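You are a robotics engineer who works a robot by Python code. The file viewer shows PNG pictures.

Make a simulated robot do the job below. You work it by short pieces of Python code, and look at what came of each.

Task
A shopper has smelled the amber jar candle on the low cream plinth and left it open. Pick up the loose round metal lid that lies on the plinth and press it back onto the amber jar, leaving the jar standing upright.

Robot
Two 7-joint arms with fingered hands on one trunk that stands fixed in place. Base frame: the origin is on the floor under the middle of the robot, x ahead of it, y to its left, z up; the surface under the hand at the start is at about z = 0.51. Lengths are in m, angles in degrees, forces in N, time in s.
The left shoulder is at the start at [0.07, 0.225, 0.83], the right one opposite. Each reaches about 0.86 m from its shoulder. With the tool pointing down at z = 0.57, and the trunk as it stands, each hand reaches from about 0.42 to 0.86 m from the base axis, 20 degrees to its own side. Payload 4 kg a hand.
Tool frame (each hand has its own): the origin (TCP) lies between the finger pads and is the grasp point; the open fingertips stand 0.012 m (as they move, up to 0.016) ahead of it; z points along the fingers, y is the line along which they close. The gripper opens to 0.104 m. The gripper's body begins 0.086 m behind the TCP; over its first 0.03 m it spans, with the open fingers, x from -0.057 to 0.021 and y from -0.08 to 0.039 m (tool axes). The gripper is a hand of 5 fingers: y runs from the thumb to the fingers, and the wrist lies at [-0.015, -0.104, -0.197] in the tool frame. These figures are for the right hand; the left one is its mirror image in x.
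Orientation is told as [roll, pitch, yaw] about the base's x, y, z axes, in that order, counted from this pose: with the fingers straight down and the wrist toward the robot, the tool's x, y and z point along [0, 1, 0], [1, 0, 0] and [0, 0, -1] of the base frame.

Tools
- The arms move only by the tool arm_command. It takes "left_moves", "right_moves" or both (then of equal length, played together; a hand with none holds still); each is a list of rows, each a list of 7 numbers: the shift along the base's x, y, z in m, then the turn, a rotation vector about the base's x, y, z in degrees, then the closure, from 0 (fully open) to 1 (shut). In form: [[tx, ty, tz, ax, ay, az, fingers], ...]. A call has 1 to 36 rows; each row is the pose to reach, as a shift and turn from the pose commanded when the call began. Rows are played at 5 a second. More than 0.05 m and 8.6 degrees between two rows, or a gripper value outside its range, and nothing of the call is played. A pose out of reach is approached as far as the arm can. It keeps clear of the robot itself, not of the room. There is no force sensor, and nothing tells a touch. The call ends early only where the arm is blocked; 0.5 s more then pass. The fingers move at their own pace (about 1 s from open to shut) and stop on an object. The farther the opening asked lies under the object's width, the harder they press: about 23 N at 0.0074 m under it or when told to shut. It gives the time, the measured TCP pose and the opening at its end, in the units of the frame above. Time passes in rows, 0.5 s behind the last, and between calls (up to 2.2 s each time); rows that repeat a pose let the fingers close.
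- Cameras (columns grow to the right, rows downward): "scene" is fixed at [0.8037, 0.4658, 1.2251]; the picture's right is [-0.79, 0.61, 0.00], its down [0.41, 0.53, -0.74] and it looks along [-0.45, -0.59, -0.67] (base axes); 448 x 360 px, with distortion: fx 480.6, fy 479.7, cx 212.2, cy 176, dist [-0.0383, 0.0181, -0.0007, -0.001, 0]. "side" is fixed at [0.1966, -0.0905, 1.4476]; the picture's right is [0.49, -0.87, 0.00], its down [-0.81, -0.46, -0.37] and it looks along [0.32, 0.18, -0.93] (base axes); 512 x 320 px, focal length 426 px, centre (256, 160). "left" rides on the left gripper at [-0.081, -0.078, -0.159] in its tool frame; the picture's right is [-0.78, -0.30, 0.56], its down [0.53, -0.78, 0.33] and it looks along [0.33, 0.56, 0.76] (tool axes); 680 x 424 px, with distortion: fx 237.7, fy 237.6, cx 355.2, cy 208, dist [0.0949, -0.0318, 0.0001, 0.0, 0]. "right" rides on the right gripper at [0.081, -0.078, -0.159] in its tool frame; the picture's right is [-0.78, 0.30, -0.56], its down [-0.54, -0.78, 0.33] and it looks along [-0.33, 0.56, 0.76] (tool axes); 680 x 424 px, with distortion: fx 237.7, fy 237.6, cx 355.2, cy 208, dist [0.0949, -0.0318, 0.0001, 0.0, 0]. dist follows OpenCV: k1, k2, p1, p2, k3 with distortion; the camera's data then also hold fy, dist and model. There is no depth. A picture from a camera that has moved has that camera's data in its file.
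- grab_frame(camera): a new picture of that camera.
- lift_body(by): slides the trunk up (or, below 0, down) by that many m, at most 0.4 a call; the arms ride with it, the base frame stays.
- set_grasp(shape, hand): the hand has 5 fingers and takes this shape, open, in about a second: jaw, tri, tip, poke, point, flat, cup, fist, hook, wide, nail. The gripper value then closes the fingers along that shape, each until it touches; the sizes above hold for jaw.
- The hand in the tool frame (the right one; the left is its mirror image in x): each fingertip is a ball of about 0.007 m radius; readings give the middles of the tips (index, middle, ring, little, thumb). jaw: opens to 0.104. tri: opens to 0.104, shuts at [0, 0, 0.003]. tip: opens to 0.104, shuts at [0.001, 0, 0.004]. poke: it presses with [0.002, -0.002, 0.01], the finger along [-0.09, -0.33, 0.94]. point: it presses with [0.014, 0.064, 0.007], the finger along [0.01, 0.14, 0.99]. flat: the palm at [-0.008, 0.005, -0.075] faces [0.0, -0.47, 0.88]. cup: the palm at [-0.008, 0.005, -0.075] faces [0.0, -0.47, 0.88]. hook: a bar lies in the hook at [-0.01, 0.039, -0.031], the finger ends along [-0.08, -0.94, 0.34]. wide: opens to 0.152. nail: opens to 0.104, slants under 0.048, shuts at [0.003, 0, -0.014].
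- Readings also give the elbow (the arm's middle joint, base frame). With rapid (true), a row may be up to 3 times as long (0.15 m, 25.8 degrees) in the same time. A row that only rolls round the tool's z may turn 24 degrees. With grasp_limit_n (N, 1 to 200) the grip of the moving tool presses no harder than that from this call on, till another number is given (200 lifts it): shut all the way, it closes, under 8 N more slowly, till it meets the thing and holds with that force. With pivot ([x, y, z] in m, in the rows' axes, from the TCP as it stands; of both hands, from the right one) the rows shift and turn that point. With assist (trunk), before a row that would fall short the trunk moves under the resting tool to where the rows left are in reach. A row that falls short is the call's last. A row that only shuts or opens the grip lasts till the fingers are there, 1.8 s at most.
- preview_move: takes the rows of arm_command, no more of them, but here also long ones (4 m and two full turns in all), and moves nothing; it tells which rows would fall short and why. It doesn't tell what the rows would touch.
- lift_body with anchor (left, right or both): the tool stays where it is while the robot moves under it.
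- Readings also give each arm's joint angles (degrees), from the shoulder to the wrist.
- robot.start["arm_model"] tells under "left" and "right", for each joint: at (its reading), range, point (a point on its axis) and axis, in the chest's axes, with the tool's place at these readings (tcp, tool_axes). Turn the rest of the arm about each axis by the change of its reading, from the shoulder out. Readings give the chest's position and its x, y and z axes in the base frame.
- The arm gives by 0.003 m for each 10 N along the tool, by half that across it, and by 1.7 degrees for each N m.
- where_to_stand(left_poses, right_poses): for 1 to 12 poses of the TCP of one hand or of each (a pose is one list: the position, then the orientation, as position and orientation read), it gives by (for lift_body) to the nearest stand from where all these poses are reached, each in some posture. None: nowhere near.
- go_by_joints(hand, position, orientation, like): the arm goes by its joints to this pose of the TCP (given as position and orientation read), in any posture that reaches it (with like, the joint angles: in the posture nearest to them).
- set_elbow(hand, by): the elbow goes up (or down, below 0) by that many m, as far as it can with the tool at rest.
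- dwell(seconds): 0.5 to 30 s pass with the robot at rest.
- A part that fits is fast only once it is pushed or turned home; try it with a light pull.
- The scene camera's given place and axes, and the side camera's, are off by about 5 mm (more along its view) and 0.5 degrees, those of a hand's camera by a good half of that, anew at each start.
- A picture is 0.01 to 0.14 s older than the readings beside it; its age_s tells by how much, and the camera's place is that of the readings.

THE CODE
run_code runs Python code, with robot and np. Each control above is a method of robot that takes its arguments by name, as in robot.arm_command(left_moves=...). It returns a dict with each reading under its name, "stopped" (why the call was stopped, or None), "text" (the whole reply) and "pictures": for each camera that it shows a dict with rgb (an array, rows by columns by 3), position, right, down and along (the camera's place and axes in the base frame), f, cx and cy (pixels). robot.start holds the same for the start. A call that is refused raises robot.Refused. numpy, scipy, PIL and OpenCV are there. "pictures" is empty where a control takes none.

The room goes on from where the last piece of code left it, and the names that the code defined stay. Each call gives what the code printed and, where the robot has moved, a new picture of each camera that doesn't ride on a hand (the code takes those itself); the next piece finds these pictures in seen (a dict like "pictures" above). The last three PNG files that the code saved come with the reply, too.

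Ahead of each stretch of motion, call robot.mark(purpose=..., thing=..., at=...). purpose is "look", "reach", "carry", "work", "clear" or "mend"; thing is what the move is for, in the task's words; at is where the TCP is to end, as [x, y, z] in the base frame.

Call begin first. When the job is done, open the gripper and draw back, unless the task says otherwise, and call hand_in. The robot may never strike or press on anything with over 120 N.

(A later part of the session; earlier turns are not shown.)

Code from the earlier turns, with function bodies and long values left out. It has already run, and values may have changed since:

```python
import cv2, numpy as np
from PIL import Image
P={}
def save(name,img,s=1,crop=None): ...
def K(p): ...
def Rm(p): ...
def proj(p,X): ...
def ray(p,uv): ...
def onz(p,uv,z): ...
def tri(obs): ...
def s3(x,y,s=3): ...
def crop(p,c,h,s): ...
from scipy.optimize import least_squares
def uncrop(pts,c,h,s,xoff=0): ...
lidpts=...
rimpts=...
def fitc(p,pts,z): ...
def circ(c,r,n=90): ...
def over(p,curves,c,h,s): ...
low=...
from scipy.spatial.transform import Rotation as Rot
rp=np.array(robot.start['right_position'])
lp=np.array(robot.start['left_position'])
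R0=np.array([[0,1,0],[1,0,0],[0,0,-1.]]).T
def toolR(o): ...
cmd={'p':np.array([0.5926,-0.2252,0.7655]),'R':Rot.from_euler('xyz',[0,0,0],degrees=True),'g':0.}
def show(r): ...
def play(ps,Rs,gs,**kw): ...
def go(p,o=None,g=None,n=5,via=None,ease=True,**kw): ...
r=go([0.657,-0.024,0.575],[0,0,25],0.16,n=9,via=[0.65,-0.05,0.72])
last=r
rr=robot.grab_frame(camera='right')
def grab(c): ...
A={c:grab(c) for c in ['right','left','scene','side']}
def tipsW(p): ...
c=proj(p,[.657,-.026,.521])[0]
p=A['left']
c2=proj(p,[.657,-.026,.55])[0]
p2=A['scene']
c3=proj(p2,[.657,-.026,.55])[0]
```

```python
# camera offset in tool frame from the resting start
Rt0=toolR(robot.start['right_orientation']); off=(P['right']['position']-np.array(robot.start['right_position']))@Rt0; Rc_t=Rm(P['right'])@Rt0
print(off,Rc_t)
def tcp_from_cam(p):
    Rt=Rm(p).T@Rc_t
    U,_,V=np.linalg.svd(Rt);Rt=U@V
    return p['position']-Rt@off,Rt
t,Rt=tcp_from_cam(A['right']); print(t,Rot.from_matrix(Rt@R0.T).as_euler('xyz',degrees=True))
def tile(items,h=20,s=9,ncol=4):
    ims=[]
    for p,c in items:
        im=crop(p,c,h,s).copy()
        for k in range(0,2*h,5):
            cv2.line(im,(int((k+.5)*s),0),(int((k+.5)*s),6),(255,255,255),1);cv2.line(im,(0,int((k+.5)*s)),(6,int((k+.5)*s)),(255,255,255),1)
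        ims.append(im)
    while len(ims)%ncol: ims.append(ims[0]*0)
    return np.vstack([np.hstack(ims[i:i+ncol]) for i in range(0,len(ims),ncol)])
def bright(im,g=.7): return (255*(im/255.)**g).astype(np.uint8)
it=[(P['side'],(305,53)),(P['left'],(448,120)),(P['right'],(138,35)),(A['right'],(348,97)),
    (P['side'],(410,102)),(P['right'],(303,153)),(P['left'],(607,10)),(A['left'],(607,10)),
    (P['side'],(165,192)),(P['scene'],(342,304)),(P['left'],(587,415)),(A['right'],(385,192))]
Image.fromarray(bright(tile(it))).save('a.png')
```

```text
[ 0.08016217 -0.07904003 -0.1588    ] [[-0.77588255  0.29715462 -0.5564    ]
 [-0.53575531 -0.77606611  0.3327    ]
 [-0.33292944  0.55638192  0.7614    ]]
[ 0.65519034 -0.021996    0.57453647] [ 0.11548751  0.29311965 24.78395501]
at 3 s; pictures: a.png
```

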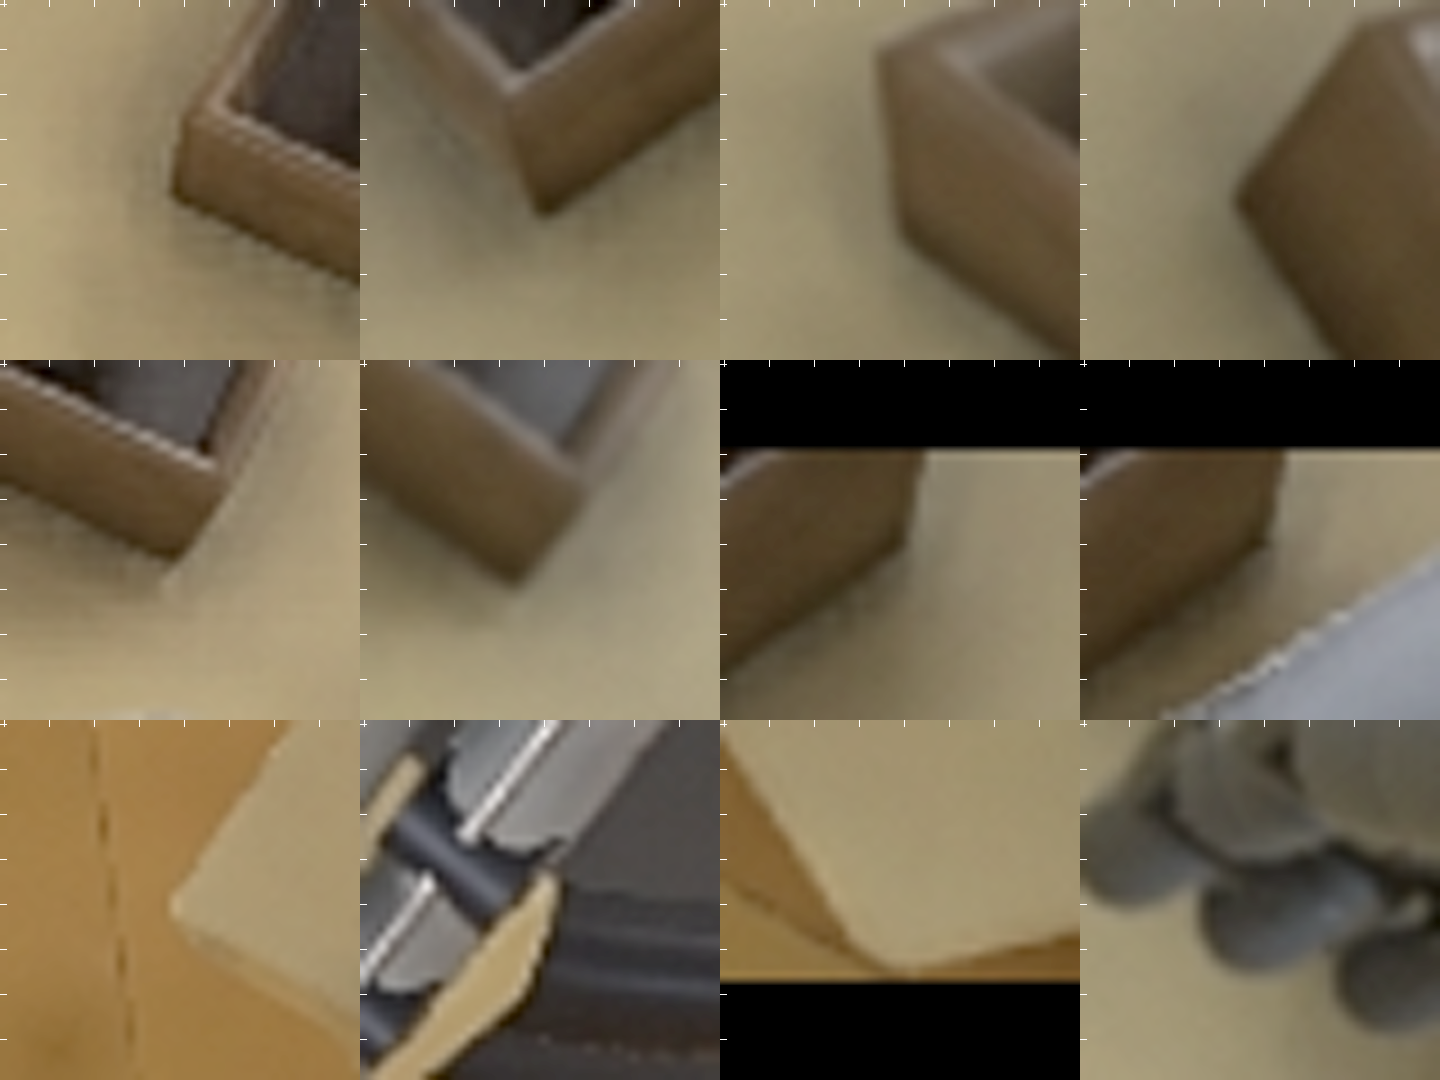

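```python
def tp(i,x,y,items=it,h=20,s=9,ncol=4):
    return uncrop([(x-(i%ncol)*2*h*s,y-(i//ncol)*2*h*s)],items[i][1],h,s)[0]
pics={'scene':('scene',P['scene']),'side':('side',P['side']),'left':('left',P['left']),'r0':('right',P['right']),'r1':('right',A['right'])}
ptobs=[('T1','side',tp(0,171,193)),('T1','left',tp(1,541,219)),('T1','r0',tp(2,901,238)),('T1','r1',tp(3,1232,201)),
       ('T2','side',tp(4,177,564)),('T2','r0',tp(5,516,590)),('T2','left',tp(6,905,543))]
cA=proj(A['right'],[.657,-.026,.521])[0]
lidA=uncrop([(312,660),(318,560),(345,480),(400,405),(470,352),(580,326),(660,333),(730,362),(810,440),(857,540),(880,640),(872,730),(835,830),(770,915),(690,960),(590,970),(500,950),(410,890),(345,800),(320,720)],cA,100,6)
tipA=uncrop([(873,141),(960,185),(1047,227)],cA,100,6)
circobs=[('lid','scene',lidpts['scene']),('lid','side',lidpts['side']),('lid','left',lidpts['left']),('lid','r0',lidpts['right']),('lid','r1',lidA),('rim','scene',rimpts['scene']),('rim','side',rimpts['side'])]
tipobs=[('r1',tipsW(A['right'])[:3],tipA)]
cams=['scene','side','left','right']
def adj(p,d,e=np.zeros(6)):
    q=dict(p);R=Rm(p);dd=d+e
    q['position']=p['position']+dd[:3]@R
    R2=Rot.from_rotvec(dd[3:]).as_matrix()@R
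    q['right'],q['down'],q['along']=R2
    return q
def BA(pics,ptobs,circobs,tipobs,init,verbose=True):
    keys=list(init);sz=[len(init[k]) for k in keys];pk=[k for k in pics if pics[k][0]=='right']
    x0=np.concatenate([np.zeros(24+6*len(pk))]+[np.array(init[k],float) for k in keys])
    sig={'scene':[.003,.003,.005]+[.006]*3,'side':[.003,.003,.005]+[.006]*3,'left':[.002,.002,.003]+[.004]*3,'right':[.002,.002,.003]+[.0035]*3}
    def unpack(x):
        D={c:x[6*i:6*i+6] for i,c in enumerate(cams)};E={k:x[24+6*i:30+6*i] for i,k in enumerate(pk)}
        V={};o=24+6*len(pk)
        for k,n in zip(keys,sz): V[k]=x[o:o+n];o+=n
        Q={k:adj(p,D[c],E.get(k,np.zeros(6))) for k,(c,p) in pics.items()}
        return D,E,V,Q
    def f(x,parts=False):
        D,E,V,Q=unpack(x);res={}
        for c in cams: res['pr'+c]=D[c]/sig[c]
        for k in pk: res['e'+k]=E[k]/np.array([.0007]*3+[.0015]*3)
        for n,k,uv in ptobs:
            X=V[n] if len(V[n])==3 else [*V[n],V['tz'][0]]
            res[n+k]=(proj(Q[k],X)[0]-uv)/.4
        for n,k,uv in circobs:
            v=V[n];X=onz(Q[k],uv,v[2]);d=X[:,:2]-v[:2];Y=np.c_[v[:2]+d/np.linalg.norm(d,axis=1)[:,None]*v[3],X[:,2]]
            sg=np.sign(np.linalg.norm(d,axis=1)-v[3])
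            res[n+k]=sg*np.linalg.norm(proj(Q[k],Y)-uv,axis=1)/.8
        for k,X,uv in tipobs: res['tip'+k]=(proj(Q[k],X)-uv).ravel()/1.2
        return res if parts else np.concatenate(list(res.values()))
    s=least_squares(f,x0,x_scale=.001)
    D,E,V,Q=unpack(s.x);sd=unpack(np.sqrt(np.diag(np.linalg.inv(s.jac.T@s.jac))))[2]
    if verbose:
        for k in V: print(k,np.round(V[k],4),np.round(sd[k],4))
        for c in D: print(c,np.round(D[c][:3]*1000,1),np.round(np.degrees(D[c][3:]),2))
        print({k:round(float(np.sqrt((v**2).mean())),2) for k,v in f(s.x,True).items()})
    return D,E,V,Q
init={'tz':[.51],'T1':[.838,.13],'T2':[.837,-.167],'lid':[.657,-.026,.521,.05],'rim':[.418,.085,.6,.0465]}
D,E,V,Q=BA(pics,ptobs,circobs,tipobs,init)
lowA=uncrop([(287,660),(298,750),(340,835),(400,905),(480,955),(298,560)],cA,100,6)
for k,pts in [('scene',low['scene']),('left',low['left']),('r1',lowA)]:
    for z in [.506,.508,.51,.512]:
        print(k,z,np.round(np.linalg.norm(onz(Q[k],pts,z)[:,:2]-V['lid'][:2],axis=1)-V['lid'][3],4))
```

```text
tz [0.5114] [0.0026]
T1 [0.8401 0.1305] [0.0029 0.001 ]
T2 [ 0.839  -0.1664] [0.0028 0.0013]
lid [ 0.6584 -0.0282  0.5249  0.0499] [0.0019 0.0008 0.0023 0.0003]
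rim [0.4211 0.0833 0.6058 0.0464] [0.0016 0.0013 0.0028 0.0004]
scene [-0.9 -1.1 -5.6] [-0.1   0.18 -0.16]
side [ 1.5 -0.9  4.6] [-0.11 -0.09  0.25]
left [-0.4 -1.  -4. ] [-0.11 -0.21  0.14]
right [-0.2 -0.7  1.5] [0.01 0.03 0.15]
{'prscene': 0.58, 'prside': 0.56, 'prleft': 0.77, 'prright': 0.39, 'er0': 0.51, 'er1': 0.48, 'T1side': 0.34, 'T1left': 0.2, 'T1r0': 0.28, 'T1r1': 0.34, 'T2side': 0.16, 'T2r0': 0.35, 'T2left': 0.15, 'lidscene': 0.25, 'lidside': 0.26, 'lidleft': 0.42, 'lidr0': 0.54, 'lidr1': 0.49, 'rimscene': 0.47, 'rimside': 0.43, 'tipr1': 0.3}
scene 0.506 [-0.0012 -0.0027 -0.0036 -0.0038 -0.0044 -0.0045]
scene 0.508 [-0.0006 -0.0017 -0.0024 -0.0025 -0.0031 -0.0035]
scene 0.51 [-0.     -0.0008 -0.0012 -0.0012 -0.0018 -0.0025]
scene 0.512 [ 0.0006  0.0002  0.      0.0001 -0.0006 -0.0015]
left 0.506 [-0.0037 -0.0041 -0.0034 -0.0027 -0.0026]
left 0.508 [-0.003  -0.003  -0.0022 -0.0017 -0.0019]
left 0.51 [-0.0022 -0.002  -0.0011 -0.0007 -0.0011]
left 0.512 [-0.0014 -0.0009  0.      0.0003 -0.0003]
r1 0.506 [-0.0021 -0.0019 -0.0022 -0.0018 -0.0007 -0.0015]
r1 0.508 [-0.0015 -0.0013 -0.0017 -0.0014 -0.0006 -0.0011]
r1 0.51 [-0.001  -0.0007 -0.0012 -0.001  -0.0004 -0.0006]
r1 0.512 [-0.0004 -0.0001 -0.0006 -0.0006 -0.0002 -0.0001]
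at 3 s; pictures: none, as the robot has not moved
```

```python
last=go([0.657,-0.0255,0.5225],g=0.23,n=5)
B={c:grab(c) for c in ['right','left','scene','side']}
def Qp(p,c): return adj(p,D[c])
def lidc(c=None,r=.0499,h=.0125):
    c=V['lid'][:3] if c is None else np.array(c)
    return [circ(c,r),circ(c-[0,0,h],r)]
def view(S,curves,ctr,hs={'right':110,'left':70,'scene':55,'side':40}):
    out={}
    for c in S:
        q=Qp(S[c],c);h=hs[c];s=int(round(360/h)) if c!='right' else 5
        out[c]=over(q,curves,proj(q,ctr)[0],h,s)
    return out
def hcat(ims):
    H=max(i.shape[0] for i in ims); return np.hstack([np.pad(i,((0,H-i.shape[0]),(0,0),(0,0))) for i in ims])
o=view(B,lidc()+[tipsW(B['right'])],V['lid'][:3])
Image.fromarray(o['right']).save('a.png');Image.fromarray(hcat([o['left'],o['scene']])).save('b.png')
print(tcp_from_cam(B['right'])[0])
```

```text
t 4.7
stopped None
right_position [0.6559, -0.0252, 0.5213]
right_orientation [0.2, 0.2, 25.2]
right_grip_width 0.1163
right_fingertips [[0.0052, 0.0642, -0.0013], [-0.0106, 0.0666, -0.0001], [-0.026, 0.0661, -0.0029], [-0.0424, 0.0595, -0.021], [-0.0006, -0.0623, 0.0007]]
right_joint angles [65.0, 18.7, -69.3, 75.6, -133.3, 62.3, -150.2]
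right_elbow [0.3643, -0.3154, 0.7014]
chest position [0.0001, -0.0006, 0.8287]
[ 0.65593576 -0.02445705  0.5205449 ]
at 5 s; pictures: scene, side, a.png, b.png
```

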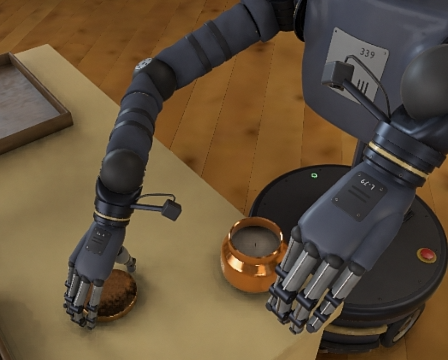

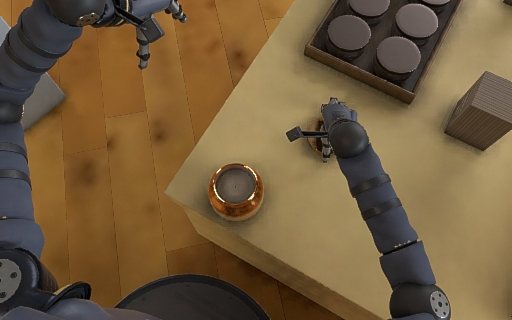

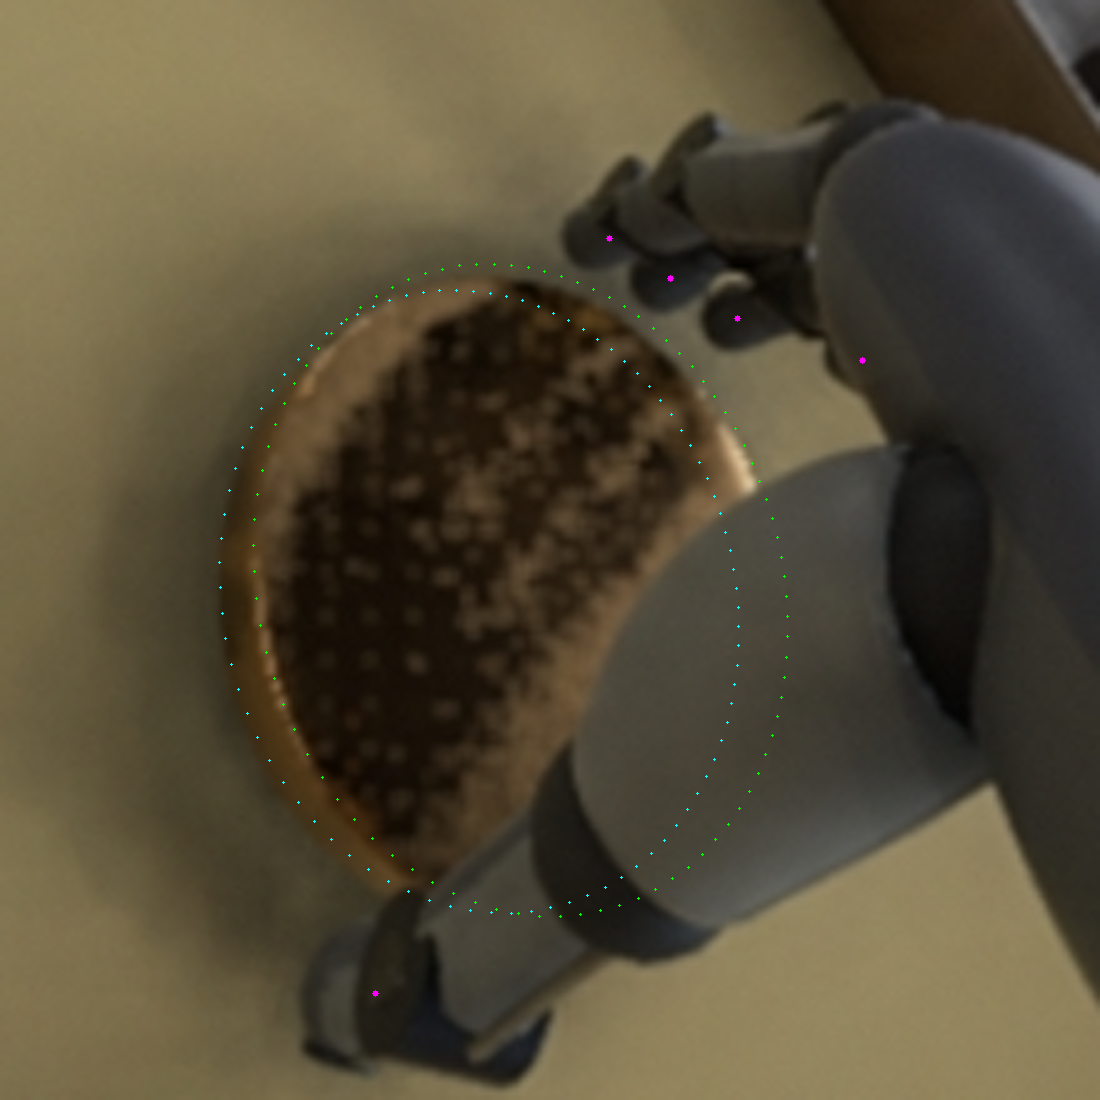

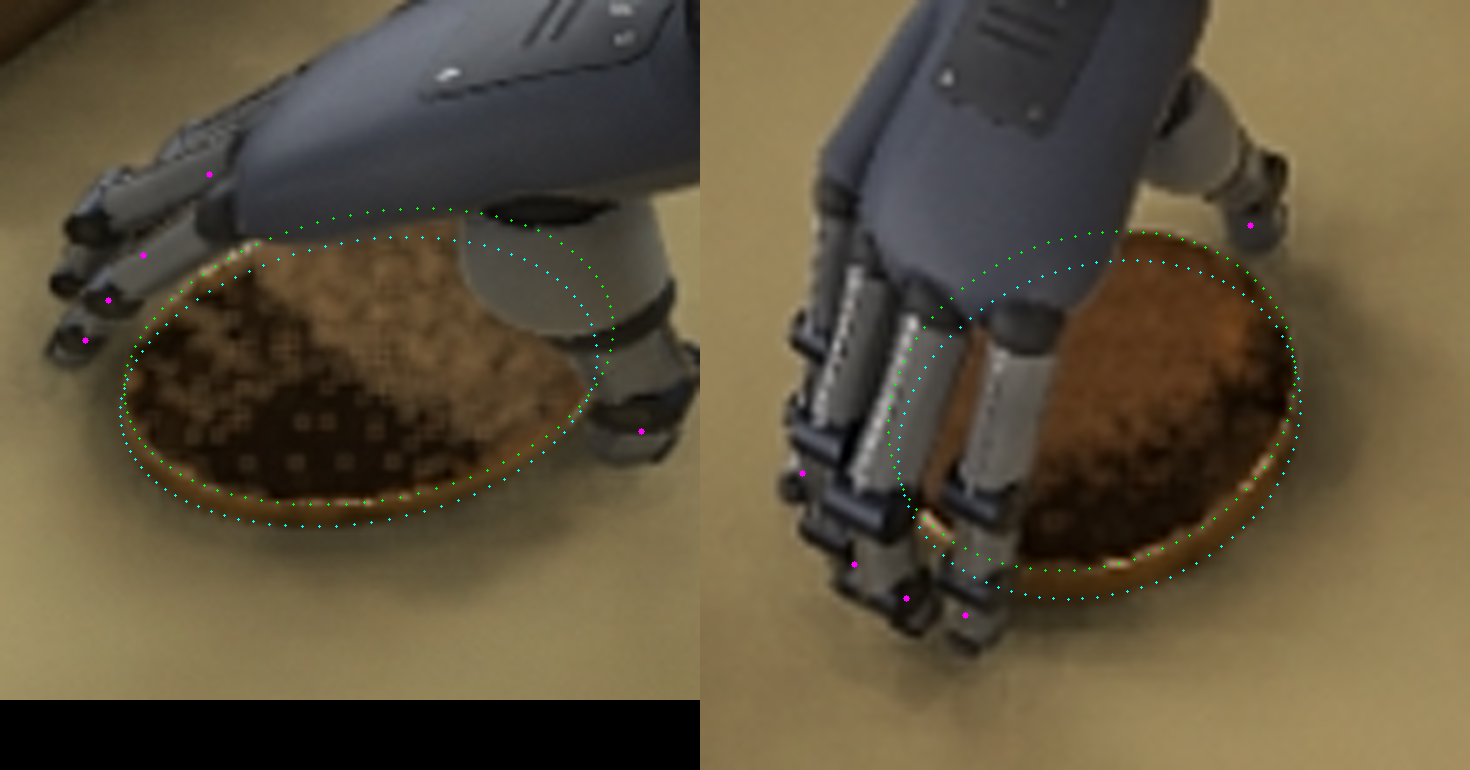

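```python
cB=proj(Qp(B['right'],'right'),V['lid'][:3])[0]
lidB=uncrop([(254,580),(258,500),(275,430),(305,375),(360,320),(420,288),(490,277),(550,285),(620,318),(690,378),(735,435),(755,480),(272,690),(300,750),(350,820),(400,865)],cB,110,5)
tipB=uncrop([(596,236),(664,279),(734,318)],cB,110,5)
pics['r2']=('right',B['right']); circobs.append(('lid','r2',lidB))
tB,RB=tcp_from_cam(B['right'])
tipobs.append(('r2',tB+B['right']['tips'][:3]@RB.T,tipB))
tA,RA=tcp_from_cam(A['right']); tipobs[0]=('r1',tA+A['right']['tips'][:3]@RA.T,tipA)
D,E,V,Q=BA(pics,ptobs,circobs,tipobs,init)
print(E)
q=Qp(B['right'],'right')
for z in [.519,.521,.523,.525]:
    c,sd=fitc(q,lidB,z); print(z,c,sd,(np.array([c[0],c[1],z])-tB)@RB)
```

```text
tz [0.5092] [0.0024]
T1 [0.8418 0.1299] [0.0027 0.0009]
T2 [ 0.8407 -0.168 ] [0.0027 0.0012]
lid [ 0.6595 -0.0293  0.5228  0.05  ] [0.0018 0.0006 0.0021 0.0002]
rim [0.4216 0.0826 0.604  0.0465] [0.0015 0.0012 0.0027 0.0004]
scene [-1.1 -0.8 -6.1] [-0.06  0.22 -0.17]
side [ 1.7 -0.7  4.1] [-0.1  -0.13  0.24]
left [-0.  -1.2 -3.4] [-0.11 -0.22  0.14]
right [ 0.  -0.7  2.5] [ 0.05 -0.01  0.16]
{'prscene': 0.63, 'prside': 0.55, 'prleft': 0.73, 'prright': 0.5, 'er0': 0.55, 'er1': 0.38, 'er2': 0.47, 'T1side': 0.39, 'T1left': 0.18, 'T1r0': 0.14, 'T1r1': 0.29, 'T2side': 0.14, 'T2r0': 0.31, 'T2left': 0.16, 'lidscene': 0.25, 'lidside': 0.26, 'lidleft': 0.39, 'lidr0': 0.54, 'lidr1': 0.55, 'rimscene': 0.47, 'rimside': 0.43, 'lidr2': 0.6, 'tipr1': 0.42, 'tipr2': 0.57}
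{'r0': array([-1.65684320e-04,  6.29217979e-04, -4.28197081e-05,  1.04608353e-03,
        1.45332809e-04,  1.03047939e-03]), 'r1': array([ 1.77163651e-04, -9.41193471e-05,  5.90380649e-04, -2.65575952e-04,
       -1.92259411e-04, -2.41983493e-04]), 'r2': array([-8.93836550e-06, -6.23000555e-04, -4.10850412e-04, -6.14105877e-04,
        1.83757205e-05, -2.83243107e-04])}
0.519 [ 0.6616 -0.0311  0.0511] 0.00043 [-0.00842191  0.00230837  0.00153037]
0.521 [ 0.6602 -0.0306  0.0504] 0.00042 [-0.00737214  0.00124934 -0.00046624]
0.523 [ 0.6589 -0.03    0.0498] 0.00041 [-0.00627434  0.00032333 -0.00246306]
0.525 [ 0.6575 -0.0294  0.0492] 0.00041 [-0.00513405 -0.00069321 -0.00445966]
at 5 s; pictures: none, as the robot has not moved
```

```python
last=play([cmd['p']]*3,[cmd['R']]*3,[0.32,0.40,0.46])
C={c:grab(c) for c in ['right','left','scene']}
o=view(C,lidc()+[tipsW(C['right'])],V['lid'][:3])
Image.fromarray(o['right']).save('a.png');Image.fromarray(hcat([o['left'],o['scene']])).save('b.png')
print(tcp_from_cam(C['right'])[0])
```

```text
t 6.2
stopped None
right_position [0.6562, -0.0239, 0.5228]
right_orientation [0.2, 0.1, 25.2]
right_grip_width 0.0979
right_fingertips [[0.0075, 0.0554, 0.0033], [-0.0105, 0.058, 0.0047], [-0.0264, 0.0535, -0.0001], [-0.043, 0.0515, -0.0161], [0.0002, -0.0527, 0.0037]]
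right_joint angles [65.2, 18.7, -69.2, 75.6, -133.2, 62.4, -150.2]
right_elbow [0.3631, -0.3136, 0.7005]
chest position [-0.0001, -0.0005, 0.8287]
[ 0.65684374 -0.0232604   0.52340197]
at 6 s; pictures: scene, side, a.png, b.png
```

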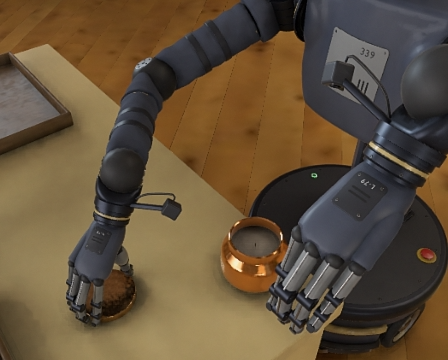

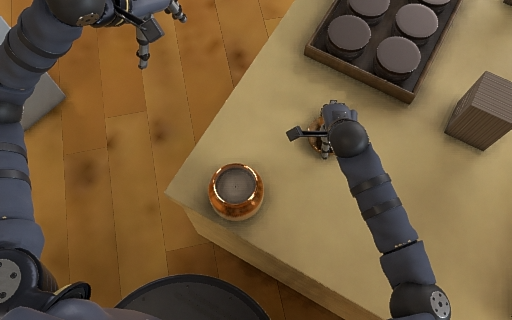

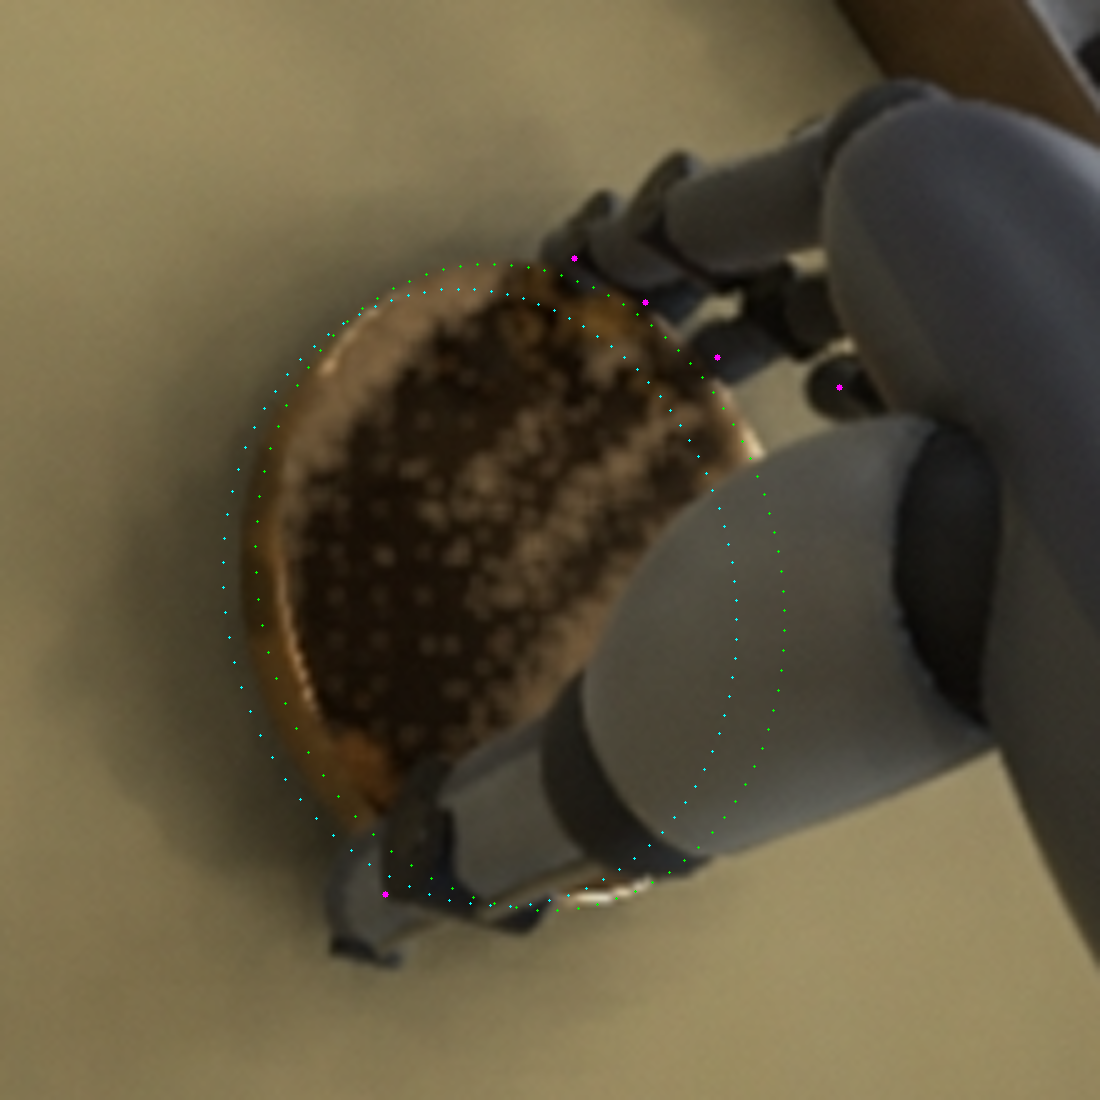

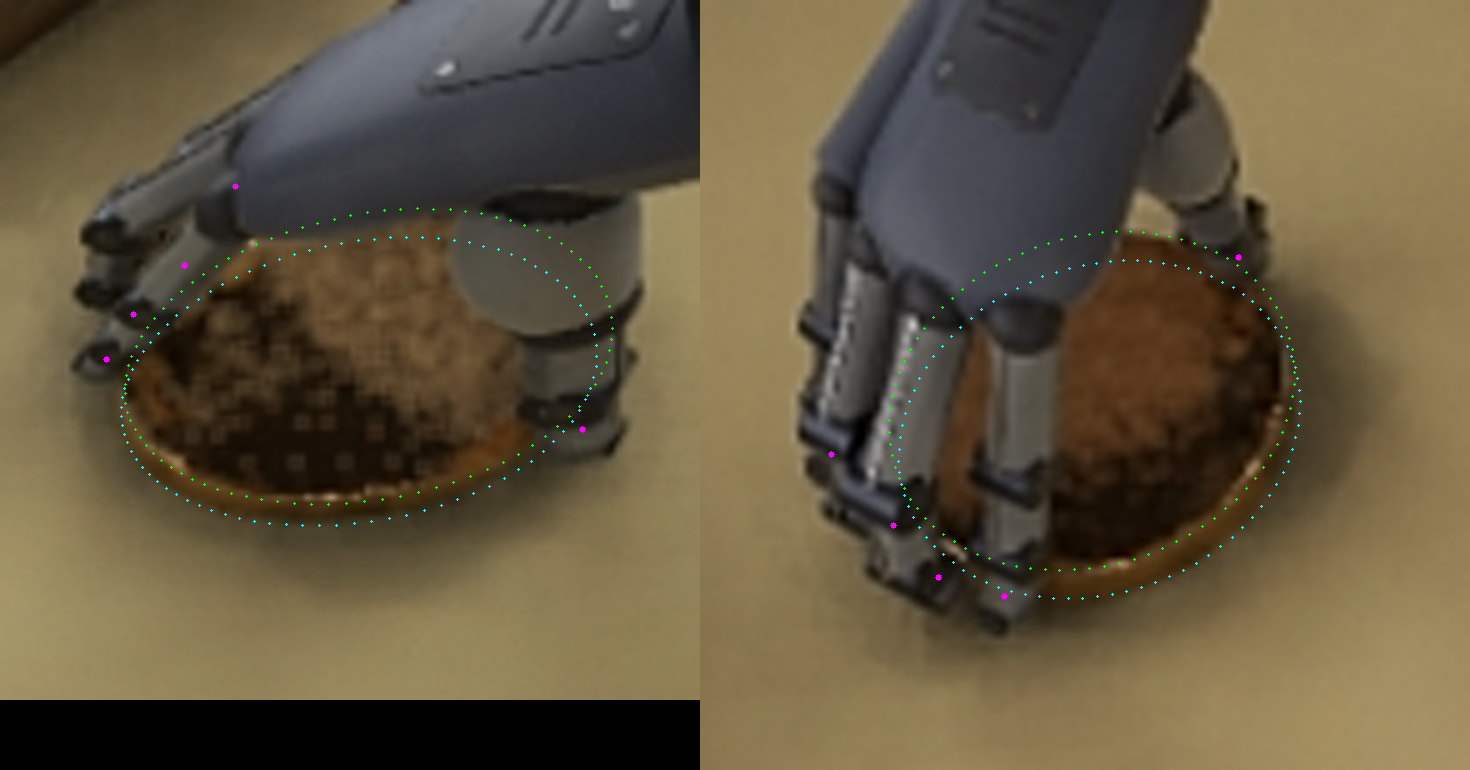

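```python
def simcam(t,o=[0,0,25]):
    Rt=toolR(o);q=dict(C['right']);q['position']=np.array(t)+Rt@off;q['right'],q['down'],q['along']=Rc_t@Rt.T;return Qp(q,'right')
im=C['right']['rgb'].copy()
cands=[[.50,.045,.65],[.48,.04,.65],[.47,.02,.655],[.46,.06,.65],[.42,.088,.64]]
im=cv2.resize(im,None,fx=2,fy=2)
for i,t in enumerate(cands):
    uv=proj(simcam(t),circ(V['rim'][:3],V['rim'][3]))*2
    cv2.polylines(im,[uv.astype(np.int32)],True,[(0,255,0),(0,255,255),(255,0,255),(255,255,0),(255,0,0)][i],1)
Image.fromarray(im).save('a.png')
```

```text
at 6 s; pictures: a.png
```

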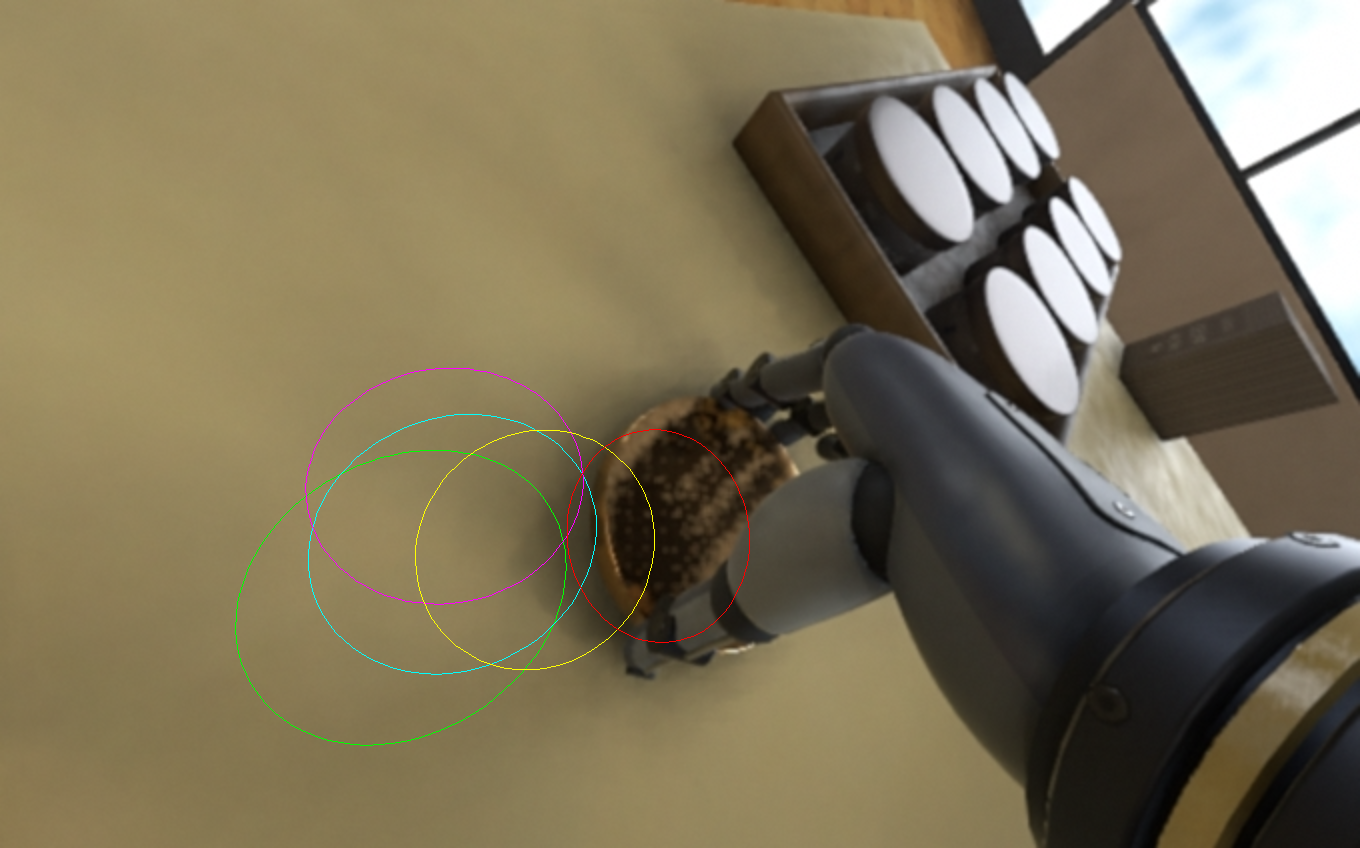

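```python
robot.mark(purpose='carry',thing='round metal lid',at=[0.42,0.088,0.607])
last=go([0.487,0.045,0.65],n=10,via=[0.657,-0.0255,0.66])
F={c:grab(c) for c in ['right','left','scene','side']}
tF,RF=tcp_from_cam(F['right']);print(tF)
save('a.png',F['right']['rgb'],4,crop=(110,150,440,400))
lc=tF+RF@np.array([-.009,.002,-.002])
o=view(F,lidc(lc)+[circ(V['rim'][:3],V['rim'][3])],(lc+V['rim'][:3])/2,hs={'right':110,'left':120,'scene':72,'side':60})
Image.fromarray(hcat([o['left'],o['scene']])).save('b.png');Image.fromarray(o['side']).save('c.png')
```

```text
t 8.5
stopped None
right_position [0.485, 0.0456, 0.6511]
right_orientation [0.1, -0.3, 25.0]
right_grip_width 0.0968
right_fingertips [[0.0057, 0.0544, 0.004], [-0.0113, 0.057, 0.0035], [-0.0262, 0.0529, 0.0003], [-0.0427, 0.05, -0.0151], [-0.0006, -0.0534, 0.0029]]
right_joint angles [72.1, 16.7, -68.1, 112.2, -133.9, 92.9, -122.2]
right_elbow [0.3778, -0.3021, 0.7407]
chest position [0.0002, -0.0006, 0.8296]
[0.48623762 0.04709535 0.64920576]
at 9 s; pictures: scene, side, a.png, b.png, c.png
```

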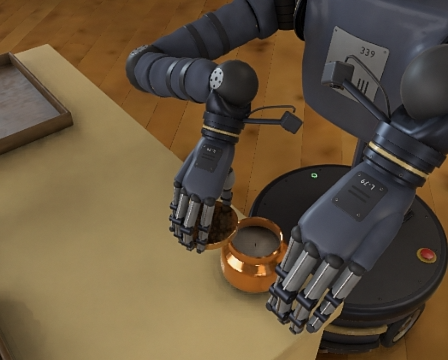

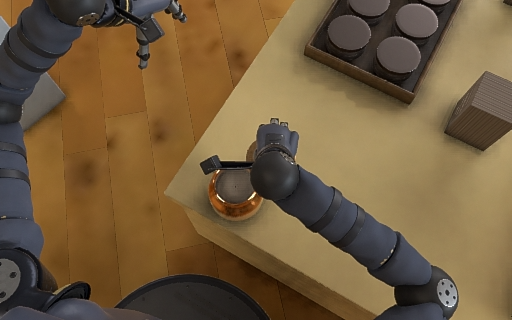

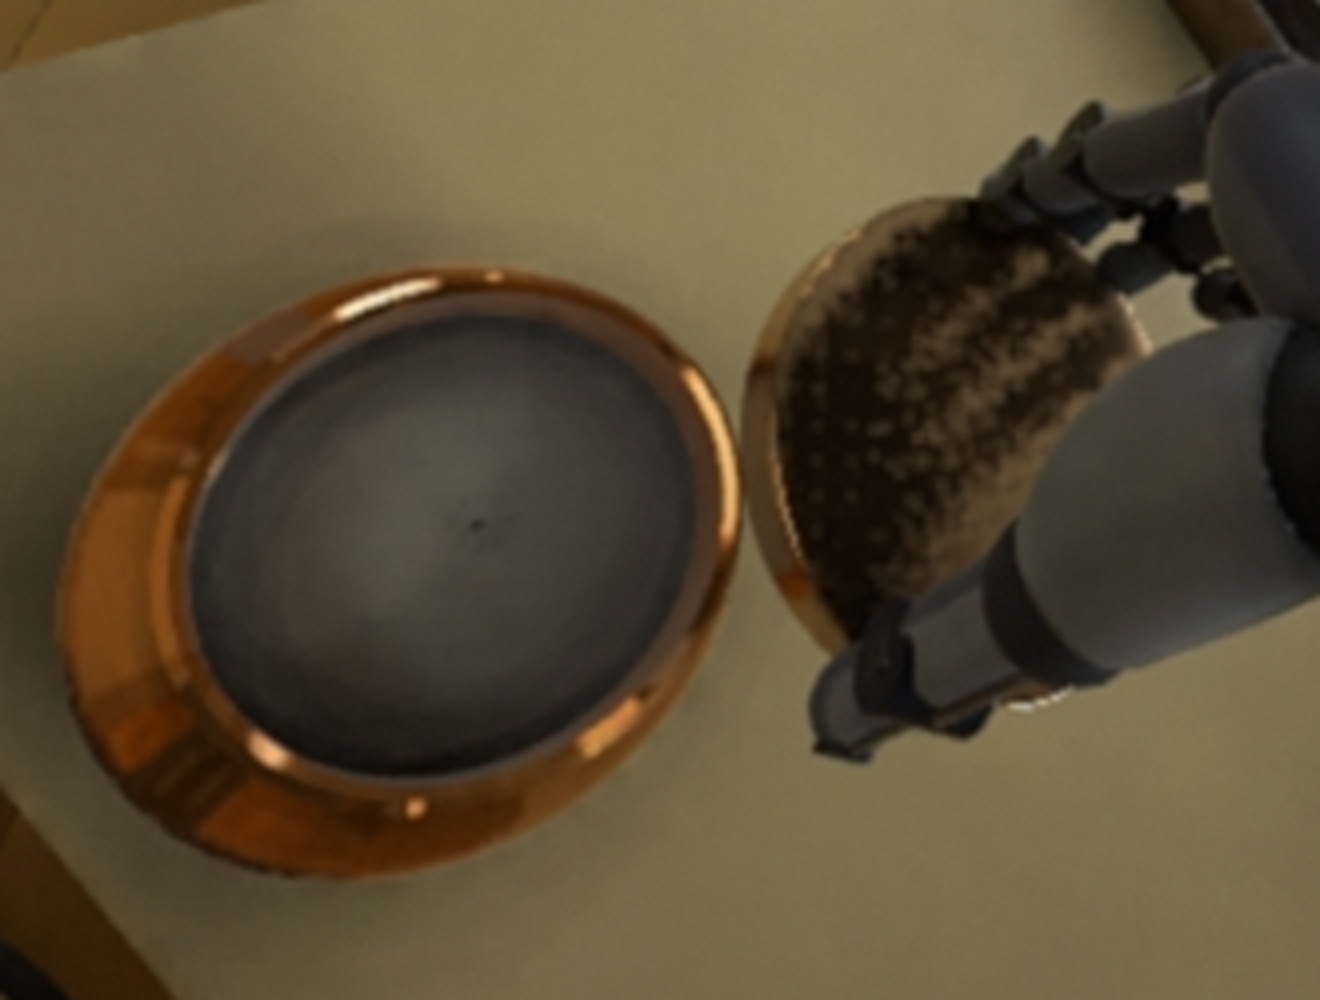

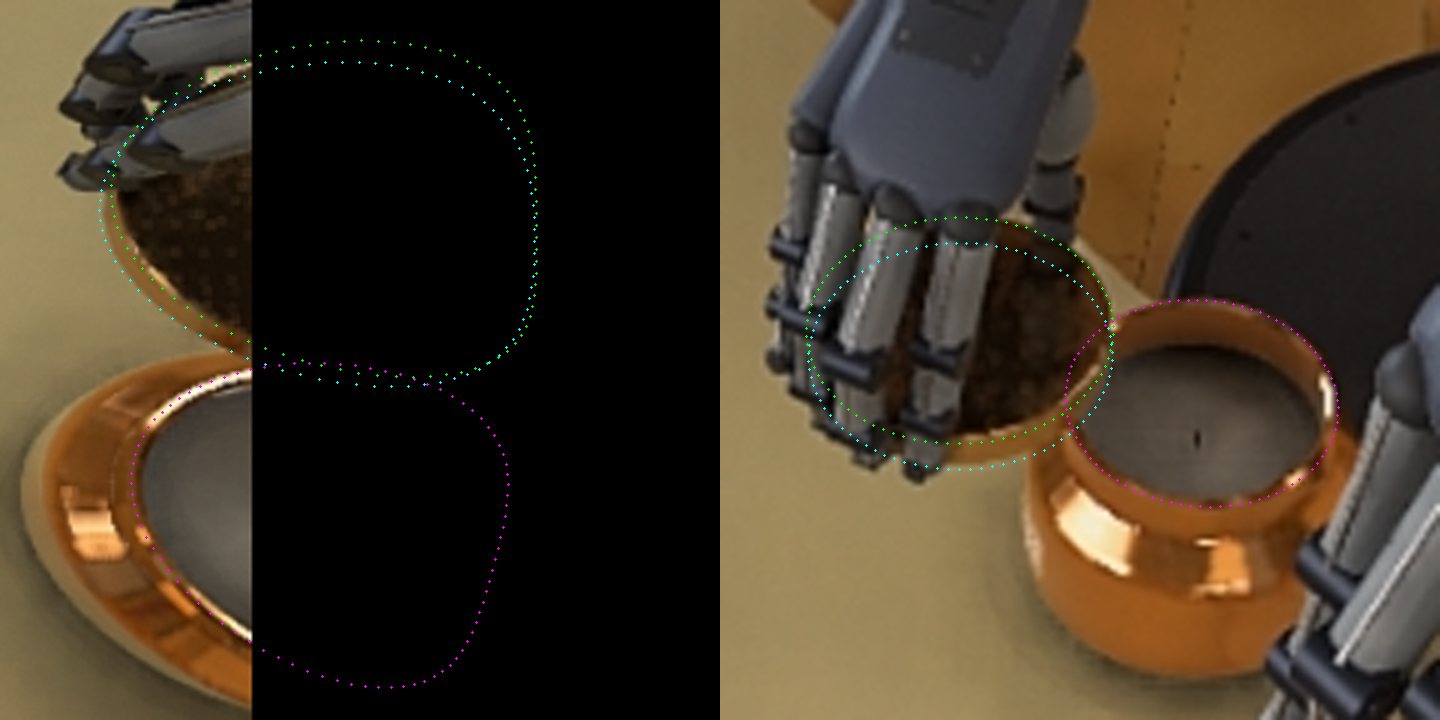

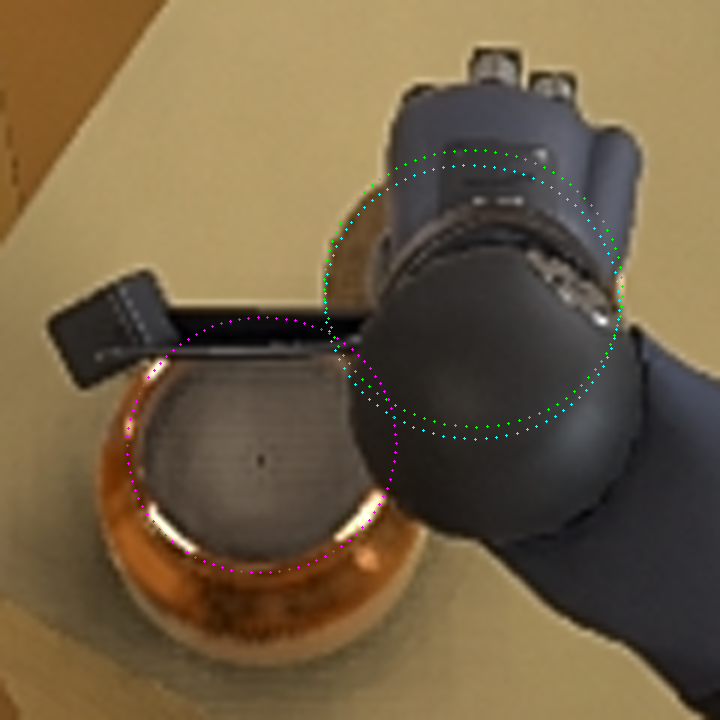

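```python
def avg(c,n=4):
    ps=[grab(c) for _ in range(n)];p=dict(ps[-1]);p['rgb']=np.mean([q['rgb'] for q in ps],0).round().astype(np.uint8)
    print(c,np.std([q['position'] for q in ps],0));return p
F['right']=avg('right');F['scene']=avg('scene');F['left']=avg('left')
cc=(352,262)
Image.fromarray(bright(np.hstack([crop(C['right'],cc,72,5),crop(F['right'],cc,72,5)]))).save('a.png')
Image.fromarray(bright(crop(F['right'],cc,72,8))).save('b.png')
cj=(222,285)
Image.fromarray(bright(crop(F['right'],cj,80,7))).save('c.png')
```

```text
right [0. 0. 0.]
scene [0. 0. 0.]
left [0. 0. 0.]
at 9 s; pictures: a.png, b.png, c.png
```

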